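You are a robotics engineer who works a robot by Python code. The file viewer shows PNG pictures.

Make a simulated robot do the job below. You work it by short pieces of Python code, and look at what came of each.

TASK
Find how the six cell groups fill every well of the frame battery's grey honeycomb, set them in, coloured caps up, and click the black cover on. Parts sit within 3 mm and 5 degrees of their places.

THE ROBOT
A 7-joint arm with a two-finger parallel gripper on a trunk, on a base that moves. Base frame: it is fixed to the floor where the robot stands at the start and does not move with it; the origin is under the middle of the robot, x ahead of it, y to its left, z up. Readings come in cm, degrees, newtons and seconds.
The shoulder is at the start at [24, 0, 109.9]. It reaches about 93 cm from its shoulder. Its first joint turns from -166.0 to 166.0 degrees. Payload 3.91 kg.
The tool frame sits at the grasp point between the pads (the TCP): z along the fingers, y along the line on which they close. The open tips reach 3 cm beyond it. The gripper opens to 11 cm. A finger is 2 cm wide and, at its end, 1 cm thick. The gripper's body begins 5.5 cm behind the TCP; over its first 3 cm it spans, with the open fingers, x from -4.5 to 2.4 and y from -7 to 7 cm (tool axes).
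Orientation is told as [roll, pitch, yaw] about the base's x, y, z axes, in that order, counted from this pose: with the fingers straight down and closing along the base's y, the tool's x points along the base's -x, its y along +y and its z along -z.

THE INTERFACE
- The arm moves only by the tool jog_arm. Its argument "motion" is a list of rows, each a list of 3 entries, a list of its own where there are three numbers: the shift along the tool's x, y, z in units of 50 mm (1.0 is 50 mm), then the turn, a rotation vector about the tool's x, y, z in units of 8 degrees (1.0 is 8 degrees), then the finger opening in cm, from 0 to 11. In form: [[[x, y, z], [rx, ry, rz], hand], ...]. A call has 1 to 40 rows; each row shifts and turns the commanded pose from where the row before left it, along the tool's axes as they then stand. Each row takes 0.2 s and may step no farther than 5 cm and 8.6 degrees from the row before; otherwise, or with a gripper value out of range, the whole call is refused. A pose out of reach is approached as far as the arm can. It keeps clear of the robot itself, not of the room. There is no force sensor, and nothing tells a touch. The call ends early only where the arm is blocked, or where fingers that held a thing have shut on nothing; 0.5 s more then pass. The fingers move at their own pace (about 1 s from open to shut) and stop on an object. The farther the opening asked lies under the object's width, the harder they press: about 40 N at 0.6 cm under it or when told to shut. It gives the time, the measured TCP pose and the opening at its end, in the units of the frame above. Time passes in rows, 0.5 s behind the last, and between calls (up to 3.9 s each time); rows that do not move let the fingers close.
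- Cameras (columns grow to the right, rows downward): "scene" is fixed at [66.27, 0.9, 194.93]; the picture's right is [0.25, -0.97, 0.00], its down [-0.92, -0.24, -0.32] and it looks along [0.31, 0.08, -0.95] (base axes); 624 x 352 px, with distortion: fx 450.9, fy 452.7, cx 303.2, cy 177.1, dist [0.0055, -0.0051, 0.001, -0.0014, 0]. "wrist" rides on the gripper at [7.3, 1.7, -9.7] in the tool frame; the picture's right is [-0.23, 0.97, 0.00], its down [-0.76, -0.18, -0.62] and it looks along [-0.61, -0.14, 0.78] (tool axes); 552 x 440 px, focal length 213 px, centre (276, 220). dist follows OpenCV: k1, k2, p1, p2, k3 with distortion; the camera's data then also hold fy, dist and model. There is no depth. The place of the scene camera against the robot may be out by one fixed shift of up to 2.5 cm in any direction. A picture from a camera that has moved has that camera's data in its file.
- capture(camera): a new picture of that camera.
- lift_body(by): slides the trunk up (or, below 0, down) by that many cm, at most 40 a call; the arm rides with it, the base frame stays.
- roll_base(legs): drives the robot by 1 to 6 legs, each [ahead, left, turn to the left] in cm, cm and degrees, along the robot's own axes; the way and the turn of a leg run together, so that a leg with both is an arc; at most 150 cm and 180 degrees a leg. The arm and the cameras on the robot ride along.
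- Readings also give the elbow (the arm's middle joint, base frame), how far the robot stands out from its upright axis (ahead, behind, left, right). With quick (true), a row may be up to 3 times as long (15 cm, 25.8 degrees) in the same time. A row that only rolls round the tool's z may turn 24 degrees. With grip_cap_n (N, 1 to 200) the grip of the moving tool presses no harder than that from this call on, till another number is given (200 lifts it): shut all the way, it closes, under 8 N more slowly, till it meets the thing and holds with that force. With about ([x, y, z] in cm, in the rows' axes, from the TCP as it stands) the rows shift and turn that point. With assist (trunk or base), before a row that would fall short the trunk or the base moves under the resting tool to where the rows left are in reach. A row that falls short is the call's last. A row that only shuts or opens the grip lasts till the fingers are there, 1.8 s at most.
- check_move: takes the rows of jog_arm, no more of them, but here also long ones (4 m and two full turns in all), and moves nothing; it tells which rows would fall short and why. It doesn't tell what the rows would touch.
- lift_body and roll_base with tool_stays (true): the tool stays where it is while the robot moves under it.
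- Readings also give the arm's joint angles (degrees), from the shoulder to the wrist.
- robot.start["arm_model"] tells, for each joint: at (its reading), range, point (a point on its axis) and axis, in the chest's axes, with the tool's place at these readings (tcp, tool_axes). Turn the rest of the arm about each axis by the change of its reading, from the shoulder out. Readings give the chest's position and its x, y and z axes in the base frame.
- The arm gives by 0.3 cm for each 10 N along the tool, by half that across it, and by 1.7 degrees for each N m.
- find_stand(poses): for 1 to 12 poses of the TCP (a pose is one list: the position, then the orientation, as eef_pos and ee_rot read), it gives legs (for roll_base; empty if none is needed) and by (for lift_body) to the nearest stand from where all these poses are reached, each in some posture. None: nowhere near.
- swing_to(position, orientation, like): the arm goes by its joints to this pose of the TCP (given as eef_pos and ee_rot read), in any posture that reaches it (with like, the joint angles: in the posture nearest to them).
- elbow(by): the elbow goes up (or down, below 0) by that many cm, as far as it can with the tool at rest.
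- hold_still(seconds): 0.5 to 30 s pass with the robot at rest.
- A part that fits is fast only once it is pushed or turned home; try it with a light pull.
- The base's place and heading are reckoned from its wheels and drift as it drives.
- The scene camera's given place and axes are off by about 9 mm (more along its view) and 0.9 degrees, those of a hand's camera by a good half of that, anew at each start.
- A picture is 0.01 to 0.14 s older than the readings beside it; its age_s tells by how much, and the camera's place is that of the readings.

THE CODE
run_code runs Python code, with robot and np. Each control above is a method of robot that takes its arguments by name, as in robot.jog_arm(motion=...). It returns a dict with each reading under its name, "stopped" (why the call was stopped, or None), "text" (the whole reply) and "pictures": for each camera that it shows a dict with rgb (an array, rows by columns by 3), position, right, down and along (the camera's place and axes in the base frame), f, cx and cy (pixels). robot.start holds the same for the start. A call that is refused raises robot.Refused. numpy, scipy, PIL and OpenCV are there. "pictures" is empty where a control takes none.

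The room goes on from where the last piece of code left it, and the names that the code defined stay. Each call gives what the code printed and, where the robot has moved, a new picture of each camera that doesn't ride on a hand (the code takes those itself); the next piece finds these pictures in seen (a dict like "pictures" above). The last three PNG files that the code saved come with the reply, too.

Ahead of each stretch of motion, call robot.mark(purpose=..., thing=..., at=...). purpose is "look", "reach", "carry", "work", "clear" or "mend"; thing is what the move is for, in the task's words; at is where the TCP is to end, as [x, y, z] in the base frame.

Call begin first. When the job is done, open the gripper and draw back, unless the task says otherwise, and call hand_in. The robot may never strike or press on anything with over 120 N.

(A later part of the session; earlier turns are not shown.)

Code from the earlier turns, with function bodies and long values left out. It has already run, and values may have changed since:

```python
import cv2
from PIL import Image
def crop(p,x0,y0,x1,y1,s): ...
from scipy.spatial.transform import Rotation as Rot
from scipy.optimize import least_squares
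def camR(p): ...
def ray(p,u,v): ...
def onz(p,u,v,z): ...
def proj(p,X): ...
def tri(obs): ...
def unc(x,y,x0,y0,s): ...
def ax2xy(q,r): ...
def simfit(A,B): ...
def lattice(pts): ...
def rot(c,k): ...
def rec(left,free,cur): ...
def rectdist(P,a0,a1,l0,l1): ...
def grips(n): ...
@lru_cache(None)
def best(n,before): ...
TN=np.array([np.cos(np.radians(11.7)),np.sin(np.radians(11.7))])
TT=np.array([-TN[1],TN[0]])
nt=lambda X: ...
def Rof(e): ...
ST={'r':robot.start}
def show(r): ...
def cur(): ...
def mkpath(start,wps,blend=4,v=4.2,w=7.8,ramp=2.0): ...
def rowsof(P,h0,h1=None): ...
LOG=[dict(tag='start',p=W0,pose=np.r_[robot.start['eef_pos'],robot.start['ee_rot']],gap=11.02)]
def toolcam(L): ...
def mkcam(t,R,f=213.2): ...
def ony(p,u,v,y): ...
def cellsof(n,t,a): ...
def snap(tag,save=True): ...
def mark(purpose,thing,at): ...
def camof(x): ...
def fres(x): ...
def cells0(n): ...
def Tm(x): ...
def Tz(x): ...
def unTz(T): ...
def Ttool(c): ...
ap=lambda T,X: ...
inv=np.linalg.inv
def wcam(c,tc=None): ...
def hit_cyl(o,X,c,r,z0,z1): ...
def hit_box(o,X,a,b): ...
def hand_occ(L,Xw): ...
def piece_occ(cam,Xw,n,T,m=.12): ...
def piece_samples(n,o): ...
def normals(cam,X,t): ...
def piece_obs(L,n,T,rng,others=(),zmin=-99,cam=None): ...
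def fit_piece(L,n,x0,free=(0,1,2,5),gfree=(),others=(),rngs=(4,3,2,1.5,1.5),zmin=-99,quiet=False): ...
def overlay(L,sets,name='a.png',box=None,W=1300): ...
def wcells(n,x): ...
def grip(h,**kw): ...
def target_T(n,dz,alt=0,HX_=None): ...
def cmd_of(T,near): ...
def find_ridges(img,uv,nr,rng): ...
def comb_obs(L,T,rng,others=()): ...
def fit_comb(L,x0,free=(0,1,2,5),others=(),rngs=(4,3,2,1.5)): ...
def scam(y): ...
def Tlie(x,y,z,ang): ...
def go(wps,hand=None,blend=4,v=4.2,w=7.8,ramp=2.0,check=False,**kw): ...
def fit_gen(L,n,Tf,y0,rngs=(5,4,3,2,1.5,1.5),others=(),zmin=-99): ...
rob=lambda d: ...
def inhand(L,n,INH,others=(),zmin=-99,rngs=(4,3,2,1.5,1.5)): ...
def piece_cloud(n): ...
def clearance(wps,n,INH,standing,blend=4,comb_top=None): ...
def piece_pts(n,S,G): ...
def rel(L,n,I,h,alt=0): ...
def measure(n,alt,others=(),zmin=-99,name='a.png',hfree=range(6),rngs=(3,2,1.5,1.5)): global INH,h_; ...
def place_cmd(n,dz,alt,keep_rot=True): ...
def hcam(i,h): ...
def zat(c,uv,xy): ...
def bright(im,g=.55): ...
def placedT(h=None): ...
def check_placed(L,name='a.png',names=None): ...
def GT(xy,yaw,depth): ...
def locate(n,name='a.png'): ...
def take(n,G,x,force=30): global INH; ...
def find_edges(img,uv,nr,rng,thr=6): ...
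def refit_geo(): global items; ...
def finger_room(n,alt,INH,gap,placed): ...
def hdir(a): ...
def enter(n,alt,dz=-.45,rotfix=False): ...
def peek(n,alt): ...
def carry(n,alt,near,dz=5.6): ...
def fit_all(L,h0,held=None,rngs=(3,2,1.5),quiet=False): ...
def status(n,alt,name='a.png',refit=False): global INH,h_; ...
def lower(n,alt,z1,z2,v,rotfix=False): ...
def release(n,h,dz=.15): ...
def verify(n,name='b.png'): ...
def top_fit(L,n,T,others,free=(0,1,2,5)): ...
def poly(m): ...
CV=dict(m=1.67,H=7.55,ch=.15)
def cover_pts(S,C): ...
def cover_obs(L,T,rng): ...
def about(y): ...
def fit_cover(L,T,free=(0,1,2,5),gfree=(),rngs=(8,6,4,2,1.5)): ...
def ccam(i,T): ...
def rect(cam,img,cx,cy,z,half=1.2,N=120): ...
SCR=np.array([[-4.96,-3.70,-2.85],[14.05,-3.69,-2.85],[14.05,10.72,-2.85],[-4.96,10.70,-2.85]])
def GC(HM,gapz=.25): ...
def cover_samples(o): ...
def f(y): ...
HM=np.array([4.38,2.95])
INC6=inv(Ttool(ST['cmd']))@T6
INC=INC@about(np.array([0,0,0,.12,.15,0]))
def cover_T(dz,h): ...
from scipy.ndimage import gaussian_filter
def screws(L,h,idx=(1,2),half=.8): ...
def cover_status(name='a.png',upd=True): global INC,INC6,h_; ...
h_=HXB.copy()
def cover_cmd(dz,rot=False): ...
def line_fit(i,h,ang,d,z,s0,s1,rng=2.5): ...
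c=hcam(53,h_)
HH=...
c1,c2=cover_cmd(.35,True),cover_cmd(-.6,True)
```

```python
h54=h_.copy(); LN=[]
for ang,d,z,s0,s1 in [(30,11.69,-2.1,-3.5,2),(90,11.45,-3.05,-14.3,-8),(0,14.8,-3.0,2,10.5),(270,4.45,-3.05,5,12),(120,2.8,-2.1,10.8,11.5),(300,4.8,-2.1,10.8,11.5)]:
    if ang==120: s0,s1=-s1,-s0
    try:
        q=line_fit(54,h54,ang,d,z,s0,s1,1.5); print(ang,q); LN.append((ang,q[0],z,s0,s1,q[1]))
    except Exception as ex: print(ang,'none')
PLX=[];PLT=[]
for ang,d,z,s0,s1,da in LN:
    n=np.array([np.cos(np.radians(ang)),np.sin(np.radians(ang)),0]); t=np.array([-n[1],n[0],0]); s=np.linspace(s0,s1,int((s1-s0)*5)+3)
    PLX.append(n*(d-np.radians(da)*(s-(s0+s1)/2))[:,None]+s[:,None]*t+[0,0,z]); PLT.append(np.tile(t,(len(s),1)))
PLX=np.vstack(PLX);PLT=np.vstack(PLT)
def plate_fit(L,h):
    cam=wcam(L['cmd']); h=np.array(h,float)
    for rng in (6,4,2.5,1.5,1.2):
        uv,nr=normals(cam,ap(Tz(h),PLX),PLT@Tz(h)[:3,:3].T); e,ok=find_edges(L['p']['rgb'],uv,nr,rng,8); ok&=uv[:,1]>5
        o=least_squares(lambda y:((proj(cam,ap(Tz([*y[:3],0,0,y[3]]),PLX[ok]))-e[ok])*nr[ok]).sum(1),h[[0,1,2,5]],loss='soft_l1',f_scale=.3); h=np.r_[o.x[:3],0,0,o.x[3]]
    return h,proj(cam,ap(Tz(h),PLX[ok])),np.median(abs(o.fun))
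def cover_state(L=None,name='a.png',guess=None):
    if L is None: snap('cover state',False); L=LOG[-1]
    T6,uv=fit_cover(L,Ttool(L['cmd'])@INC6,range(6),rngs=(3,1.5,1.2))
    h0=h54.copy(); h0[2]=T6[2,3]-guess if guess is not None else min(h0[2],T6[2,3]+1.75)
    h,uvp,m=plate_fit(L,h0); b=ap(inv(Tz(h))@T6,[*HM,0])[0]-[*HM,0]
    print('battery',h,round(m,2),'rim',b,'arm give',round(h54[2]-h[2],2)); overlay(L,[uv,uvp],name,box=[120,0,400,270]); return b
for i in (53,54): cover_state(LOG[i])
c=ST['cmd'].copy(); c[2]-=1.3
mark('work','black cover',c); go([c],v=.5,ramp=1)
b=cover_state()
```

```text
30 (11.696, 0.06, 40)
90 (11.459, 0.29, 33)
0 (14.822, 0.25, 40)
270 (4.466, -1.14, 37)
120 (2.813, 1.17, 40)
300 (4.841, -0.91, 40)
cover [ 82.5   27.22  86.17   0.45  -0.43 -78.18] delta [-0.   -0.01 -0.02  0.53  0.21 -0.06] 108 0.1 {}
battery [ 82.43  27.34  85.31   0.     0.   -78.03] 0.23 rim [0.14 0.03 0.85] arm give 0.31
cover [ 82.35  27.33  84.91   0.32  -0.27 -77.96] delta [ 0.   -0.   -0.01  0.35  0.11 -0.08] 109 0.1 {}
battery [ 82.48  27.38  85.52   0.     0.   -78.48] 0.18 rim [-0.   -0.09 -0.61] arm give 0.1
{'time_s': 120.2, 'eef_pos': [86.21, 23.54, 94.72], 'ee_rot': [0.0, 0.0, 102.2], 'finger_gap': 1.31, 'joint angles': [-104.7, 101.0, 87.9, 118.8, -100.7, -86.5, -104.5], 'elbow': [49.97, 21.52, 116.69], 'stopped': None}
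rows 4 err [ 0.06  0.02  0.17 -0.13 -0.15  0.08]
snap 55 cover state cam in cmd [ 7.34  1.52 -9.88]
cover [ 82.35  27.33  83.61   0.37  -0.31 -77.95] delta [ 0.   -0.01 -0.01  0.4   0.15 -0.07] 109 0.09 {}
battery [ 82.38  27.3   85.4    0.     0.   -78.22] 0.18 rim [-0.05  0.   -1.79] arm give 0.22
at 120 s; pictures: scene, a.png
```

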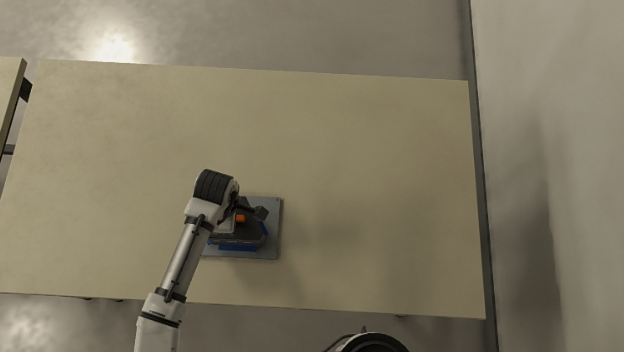

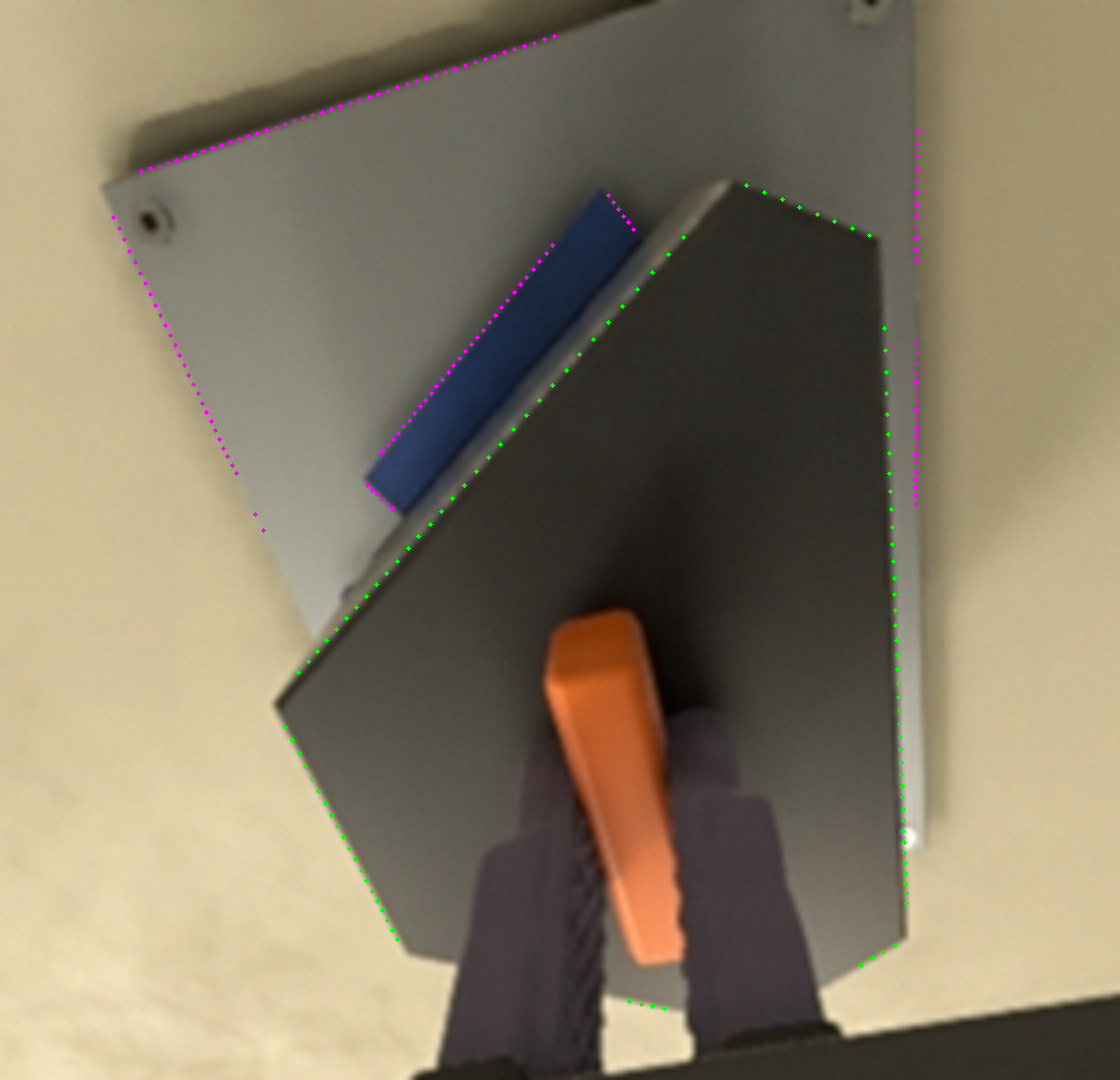

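```python
def spot(L,u,v):
    g=cv2.resize(L['p']['rgb'][v-7:v+8,u-7:u+8].astype(np.float32).mean(2),None,fx=20,fy=20,interpolation=cv2.INTER_CUBIC); d=gaussian_filter(g,25)-gaussian_filter(g,50)
    y_,x_=np.unravel_index(np.argmin(d),d.shape); return np.array(unc(x_,y_,u-7,v-7,20))
print(spot(LOG[54],163,56),spot(LOG[55],157,55))
zseat=ST['cmd'][2]
c=ST['cmd'].copy(); c[2]-=1.15
mark('work','black cover',c); go([c],v=.35,ramp=1)
b=cover_state(); print(spot(LOG[-1],156,55))
```

```text
[162.38  55.42] [156.72  55.02]
{'time_s': 121.3, 'eef_pos': [86.21, 23.54, 94.72], 'ee_rot': [0.0, 0.0, 102.2], 'finger_gap': 1.31, 'joint angles': [-104.5, 100.8, 88.0, 118.6, -100.4, -86.7, -104.5], 'elbow': [50.65, 21.57, 116.41], 'stopped': None}
rows 5 err [ 0.06  0.02  1.32 -0.13 -0.15  0.08]
snap 56 cover state cam in cmd [  7.35   1.53 -11.02]
cover [ 82.35  27.33  82.46   0.34  -0.31 -77.94] delta [-0.   -0.01 -0.01  0.4   0.12 -0.06] 109 0.1 {}
battery [ 82.36  27.29  84.3    0.     0.   -78.18] 0.19 rim [-0.05  0.02 -1.84] arm give 1.32
[156.62  55.12]
at 121 s; pictures: scene, a.png
```

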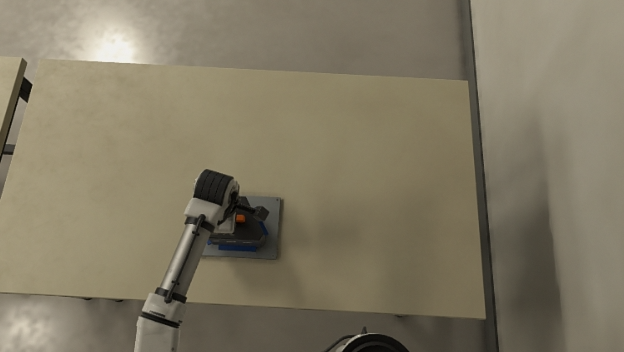

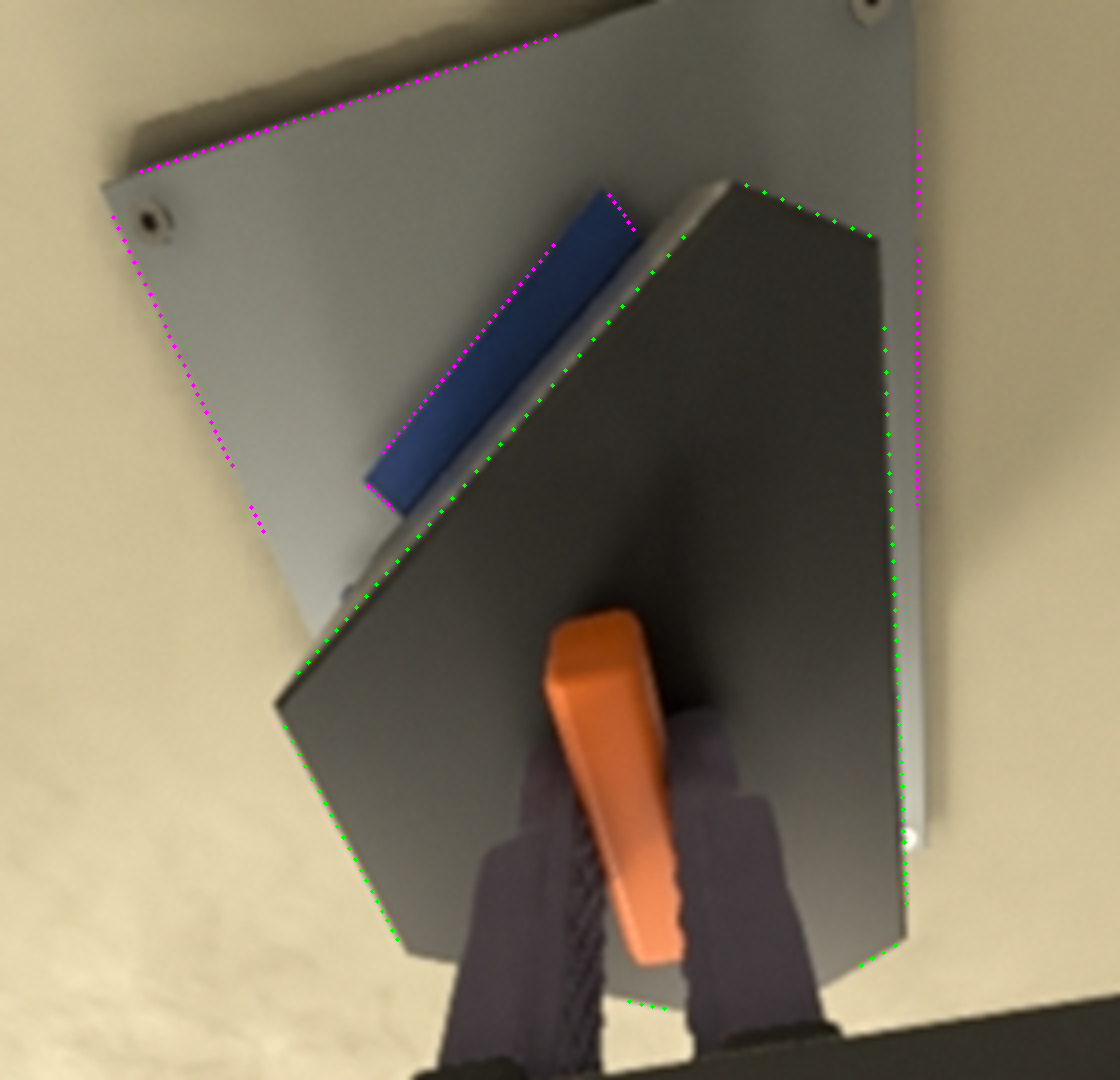

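```python
c=ST['cmd'].copy(); c[2]=zseat+.15+.28
mark('work','black cover',c); go([c],v=.5,ramp=1)
b=cover_state(guess=-1.7); print(spot(LOG[-1],157,55))
```

```text
{'time_s': 122.5, 'eef_pos': [86.21, 23.55, 94.73], 'ee_rot': [0.0, 0.0, 102.2], 'finger_gap': 1.31, 'joint angles': [-104.8, 101.8, 88.0, 118.9, -101.3, -86.0, -104.3], 'elbow': [50.18, 21.44, 116.81], 'stopped': None}
rows 5 err [ 0.06  0.03 -0.25 -0.13 -0.15  0.08]
snap 57 cover state cam in cmd [ 7.33  1.52 -9.46]
cover [ 82.35  27.33  84.04   0.36  -0.29 -77.94] delta [ 0.   -0.   -0.01  0.38  0.14 -0.07] 109 0.1 {}
battery [ 82.36  27.3   85.87   0.     0.   -78.18] 0.2 rim [-0.05  0.02 -1.82] arm give -0.24
[156.78  55.12]
at 123 s; pictures: scene, a.png
```

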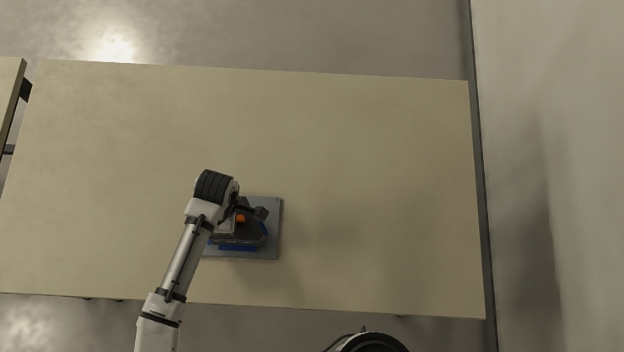

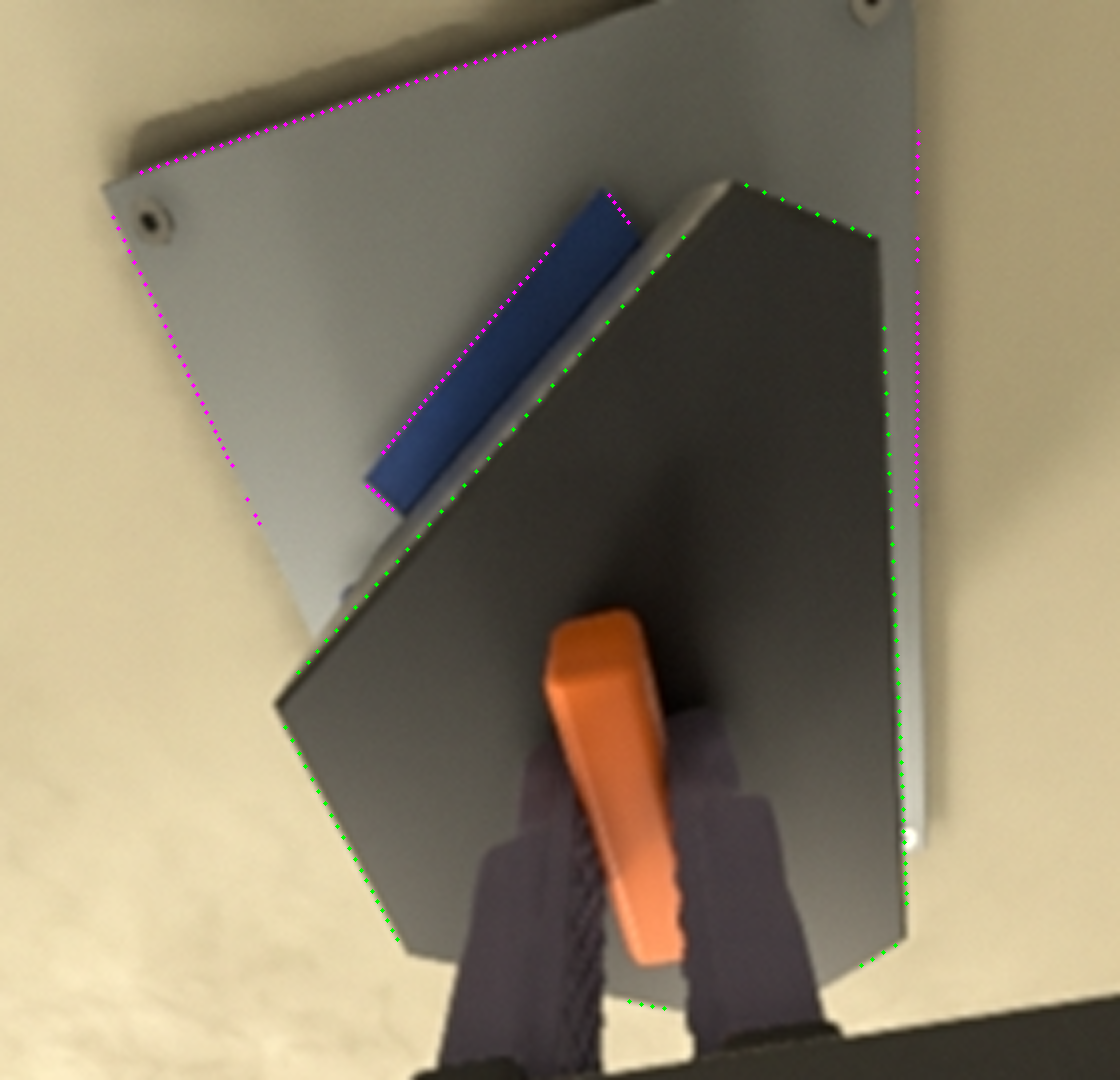

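```python
AM=robot.start['arm_model']
def fk(r):
    T=np.eye(4)
    for q,q0,p_,a in zip(r['joint angles'],AM['at'],AM['point'],AM['axis']):
        R=Rot.from_rotvec(np.radians(q-q0)*np.array(a)/np.linalg.norm(a)).as_matrix(); M=np.eye(4); M[:3,:3]=R; M[:3,3]=p_-R@p_; T=T@M
    return np.array(r['chest position'])+np.array(r['chest axes']).T@ap(T,AM['tcp'])[0]
for i in list(range(33,36))+list(range(40,42))+list(range(47,58)):
    L=LOG[i]; print(i,L['tag'],'fk-cmd',round(fk(L['r'])[2]-L['cmd'][2],2),'tcp-cmd',round(L['pose'][2]-L['cmd'][2],2),'fk-tcp',round(fk(L['r'])[2]-L['pose'][2],2))
```

```text
33 yellow status fk-cmd 0.24 tcp-cmd 0.13 fk-tcp 0.11
34 yellow status fk-cmd 0.25 tcp-cmd 0.32 fk-tcp -0.07
35 yellow released fk-cmd 0.13 tcp-cmd 0.18 fk-tcp -0.05
40 red released fk-cmd 0.01 tcp-cmd 0.01 fk-tcp 0.0
41 five placed fk-cmd 0.08 tcp-cmd 0.15 fk-tcp -0.07
47 green status fk-cmd -0.05 tcp-cmd -0.14 fk-tcp 0.09
48 green status fk-cmd 0.06 tcp-cmd 0.0 fk-tcp 0.05
49 green released fk-cmd -0.04 tcp-cmd -0.09 fk-tcp 0.05
50 cover hover fk-cmd -0.07 tcp-cmd -0.15 fk-tcp 0.08
51 cover gripped fk-cmd 0.05 tcp-cmd -0.03 fk-tcp 0.08
52 cover status fk-cmd -0.08 tcp-cmd -0.01 fk-tcp -0.07
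53 cover status fk-cmd 0.02 tcp-cmd -0.04 fk-tcp 0.06
54 cover status fk-cmd -0.06 tcp-cmd 0.0 fk-tcp -0.06
55 cover state fk-cmd 0.15 tcp-cmd 0.17 fk-tcp -0.03
56 cover state fk-cmd 1.33 tcp-cmd 1.32 fk-tcp 0.01
57 cover state fk-cmd -0.3 tcp-cmd -0.25 fk-tcp -0.05
at 123 s; pictures: none, as the robot has not moved
```

```python
c=ST['cmd'].copy(); c[2]+=.17
mark('work','black cover',c); go([c],v=.5,ramp=.5)
b=cover_state(guess=-1.75); print(spot(LOG[-1],157,55))
```

```text
{'time_s': 122.9, 'eef_pos': [86.2, 23.58, 94.74], 'ee_rot': [0.0, 0.1, 102.2], 'finger_gap': 1.31, 'joint angles': [-104.9, 101.8, 88.0, 118.8, -101.4, -86.1, -104.2], 'elbow': [50.48, 21.42, 117.05], 'stopped': None}
rows 1 err [ 0.05  0.06 -0.41 -0.13 -0.05  0.08]
snap 58 cover state cam in cmd [ 7.24  1.52 -9.34]
cover [ 82.35  27.33  84.22   0.31  -0.27 -77.95] delta [-0.   -0.   -0.    0.35  0.1  -0.08] 109 0.11 {}
battery [ 82.37  27.3   86.02   0.     0.   -78.21] 0.19 rim [-0.04  0.01 -1.81] arm give -0.4
[156.78  55.08]
at 123 s; pictures: scene, a.png
```

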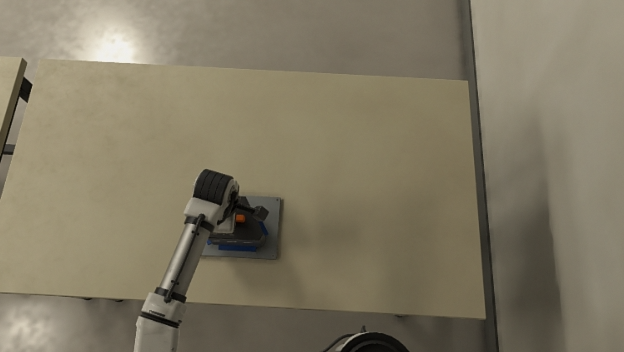

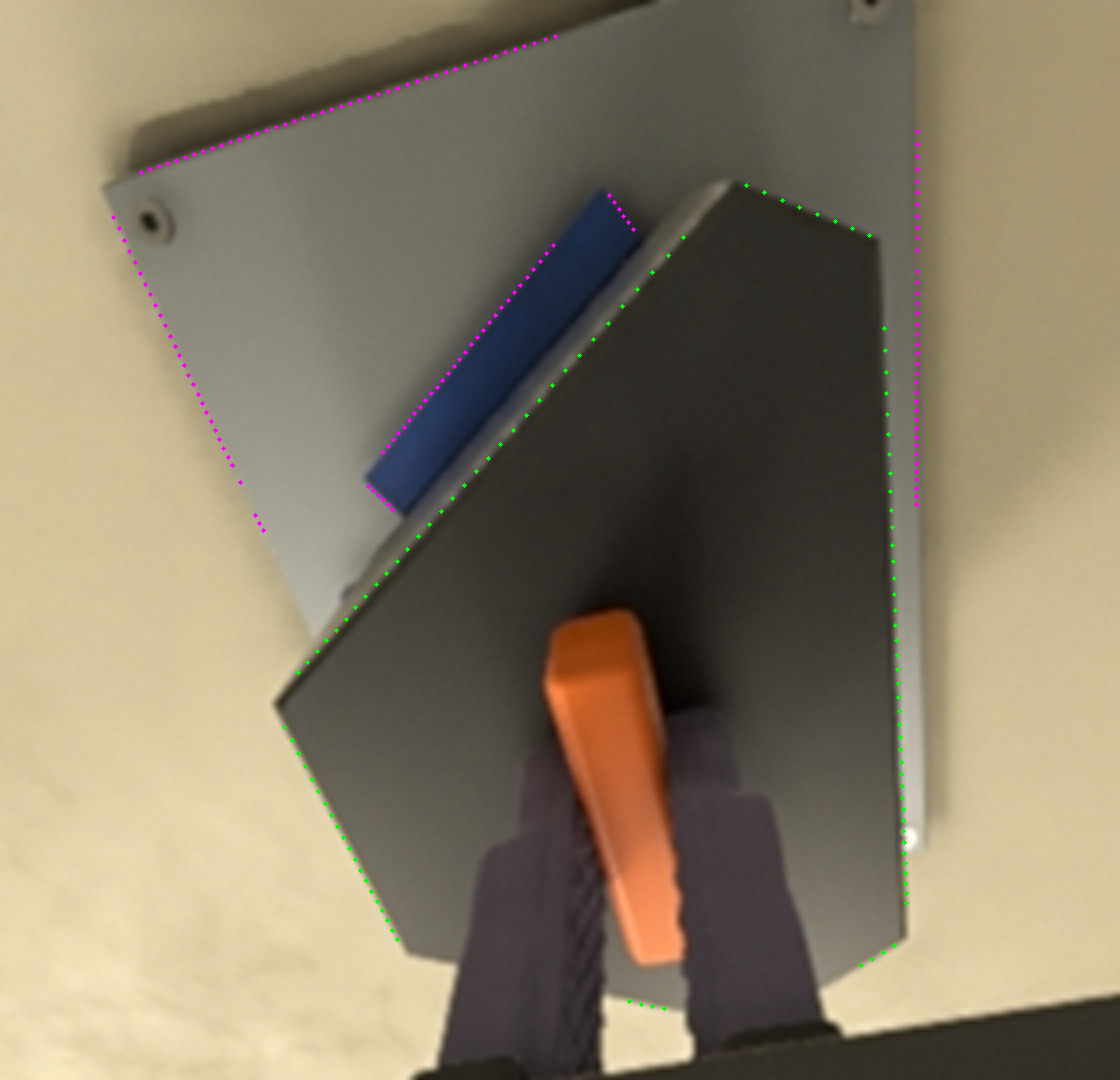

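```python
up=ST['cmd'].copy(); up[2]+=7; c=up.copy(); c[2]+=5; c[:2]+=-12*TN-13*TT
mark('clear','black cover',c)
grip(4.0)
go([up,c],hand=8,blend=4)
snap('final',False); L=LOG[-1]
hF=np.array([82.37,27.3,85.65,0,0,-78.2]); T,uv=fit_cover(L,cover_T(-1.82,hF),rngs=(3,2,1.5))
Image.fromarray(bright(crop(L['p'],100,60,330,260,5),.6)).save('a.png')
Image.fromarray(bright(crop(robot.capture(camera='scene')['pictures']['scene'],185,180,295,270,9),.7)).save('b.png')
```

```text
{'time_s': 123.8, 'eef_pos': [86.23, 23.58, 95.28], 'ee_rot': [0.0, 0.1, 102.2], 'finger_gap': 4.04, 'joint angles': [-104.8, 102.0, 87.6, 118.5, -101.8, -86.4, -104.1], 'elbow': [50.38, 21.47, 117.21], 'stopped': None}
{'time_s': 125.8, 'eef_pos': [77.12, 8.31, 107.2], 'ee_rot': [0.2, 0.1, 102.1], 'finger_gap': 8.01, 'joint angles': [-116.5, 100.9, 55.4, 141.2, -124.6, -101.7, -122.2], 'elbow': [43.45, 17.83, 118.39], 'stopped': None}
rows 8 err [ 0.08 -0.05  0.05  0.07 -0.05 -0.02]
snap 59 final cam in cmd [ 7.39  1.55 -9.69]
cover [ 82.1   26.45  84.43   0.     0.   -78.41] delta [ 0.79 -0.46  0.6   0.    0.   -0.21] 106 0.23 {}
at 126 s; pictures: scene, a.png, b.png
```

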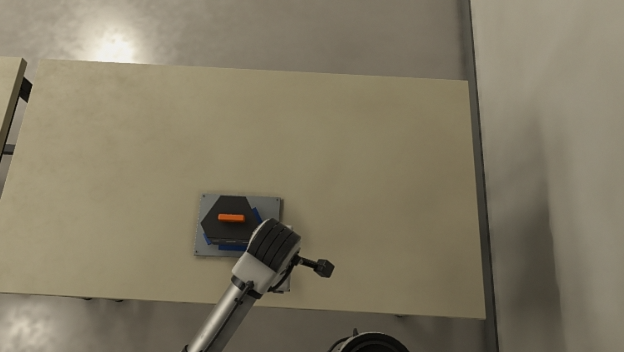

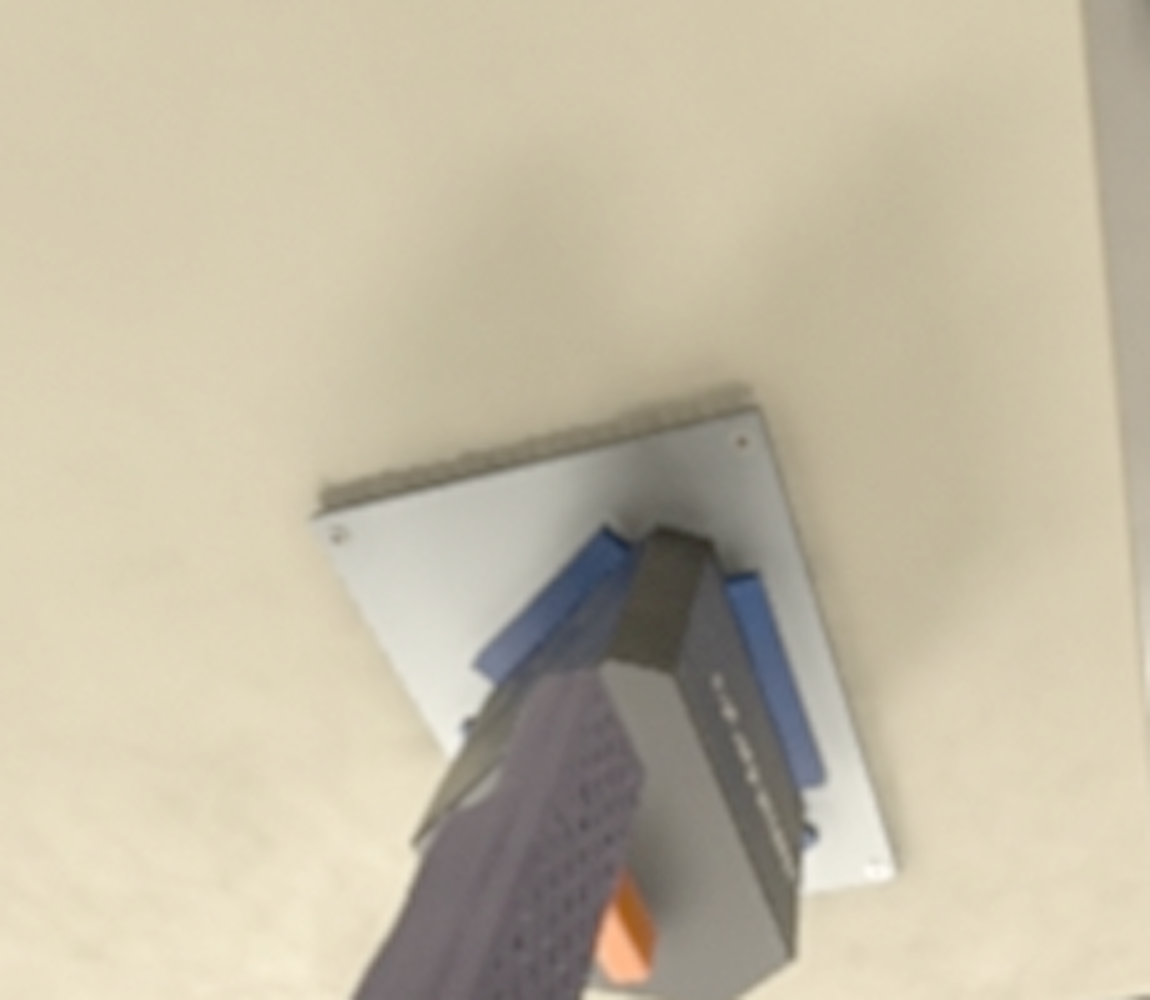

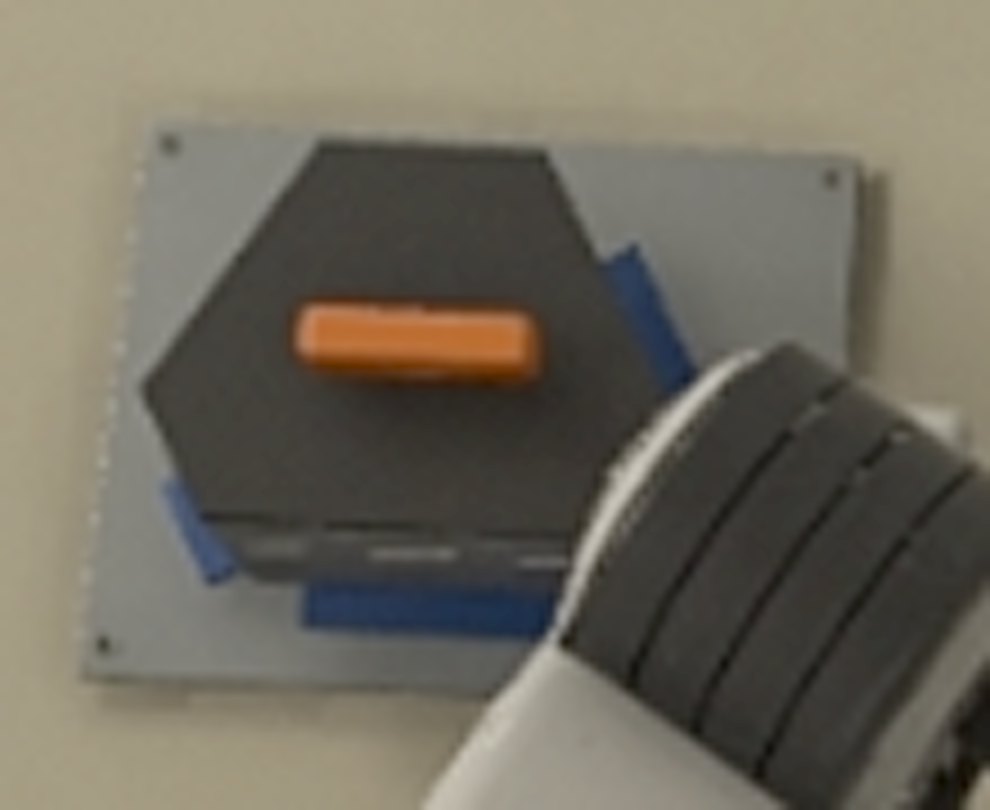

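```python
cam=wcam(L['cmd']); sv=np.array([unc(*q,100,60,5) for q in [(877,868),(742,441),(338,535)]])
o=least_squares(lambda y:(proj(cam,ap(Tz([*y[:3],0,0,y[3]]),SCR[:3]))-sv).ravel(),hF[[0,1,2,5]]); h=np.r_[o.x[:3],0,0,o.x[3]]; print(h,o.fun)
V=poly(CV['m']); cc=hcam(len(LOG)-1,h)
for k,q in [(0,(796,957)),(3,(413,843))]: print(k,V[k],zat(cc,unc(*q,100,60,5),V[k]),'expected z',-1.82+CV['H']-CV['ch'])
E=np.vstack([np.linspace(V[i],V[(i+1)%6],15) for i in range(6)])
overlay(L,[proj(cc,np.c_[E,[-1.82+CV['H']-CV['ch']]*90]),proj(cc,np.c_[E[:45],[-1.82]*45])],'a.png',box=[170,155,275,275])
```

```text
[ 82.33  27.11  85.56   0.     0.   -78.09] [-0.12  0.03  0.07 -0.14  0.02  0.13]
0 [-0.99 -1.72] [-0.99 -1.72  5.61] expected z 5.649068628775999
3 [7.05 8.72] [6.91 8.58 5.73] expected z 5.649068628775999
at 126 s; pictures: a.png
```

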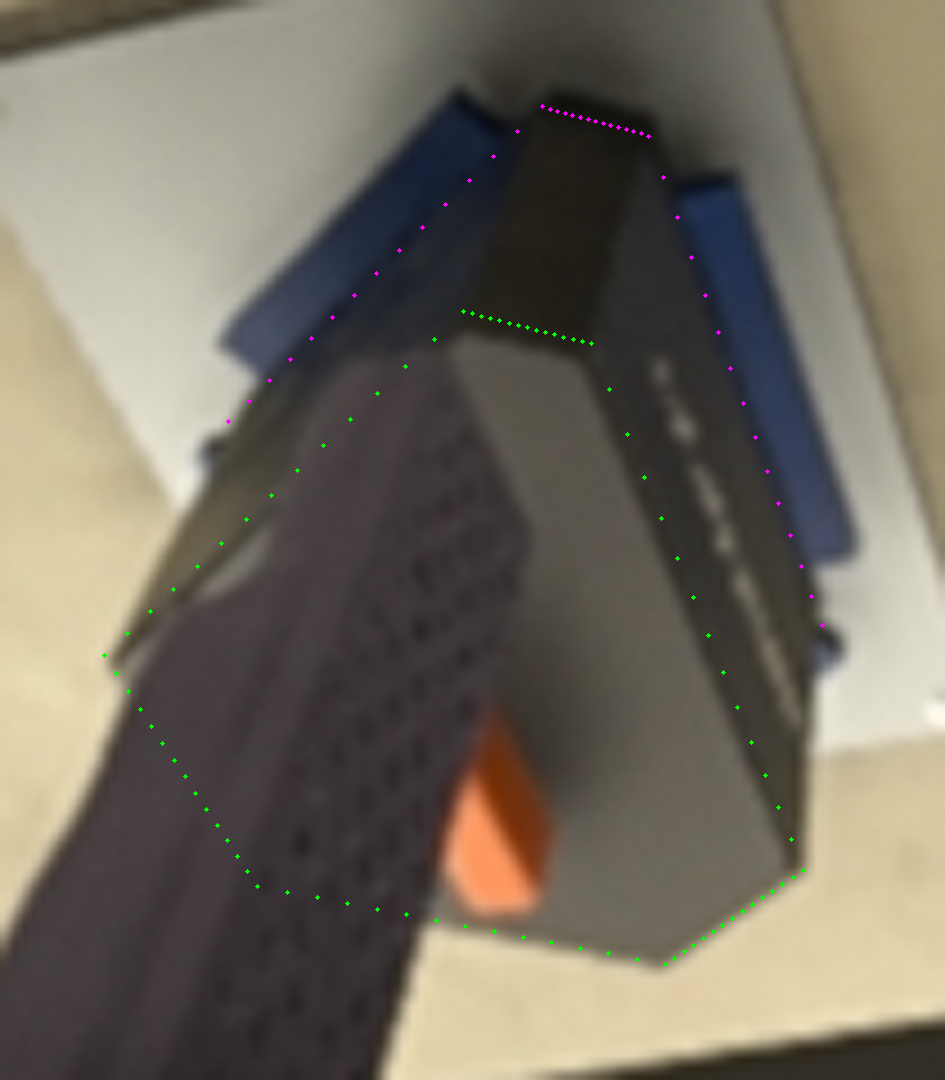

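Request:
hand_in()

```text
Handed in.
```

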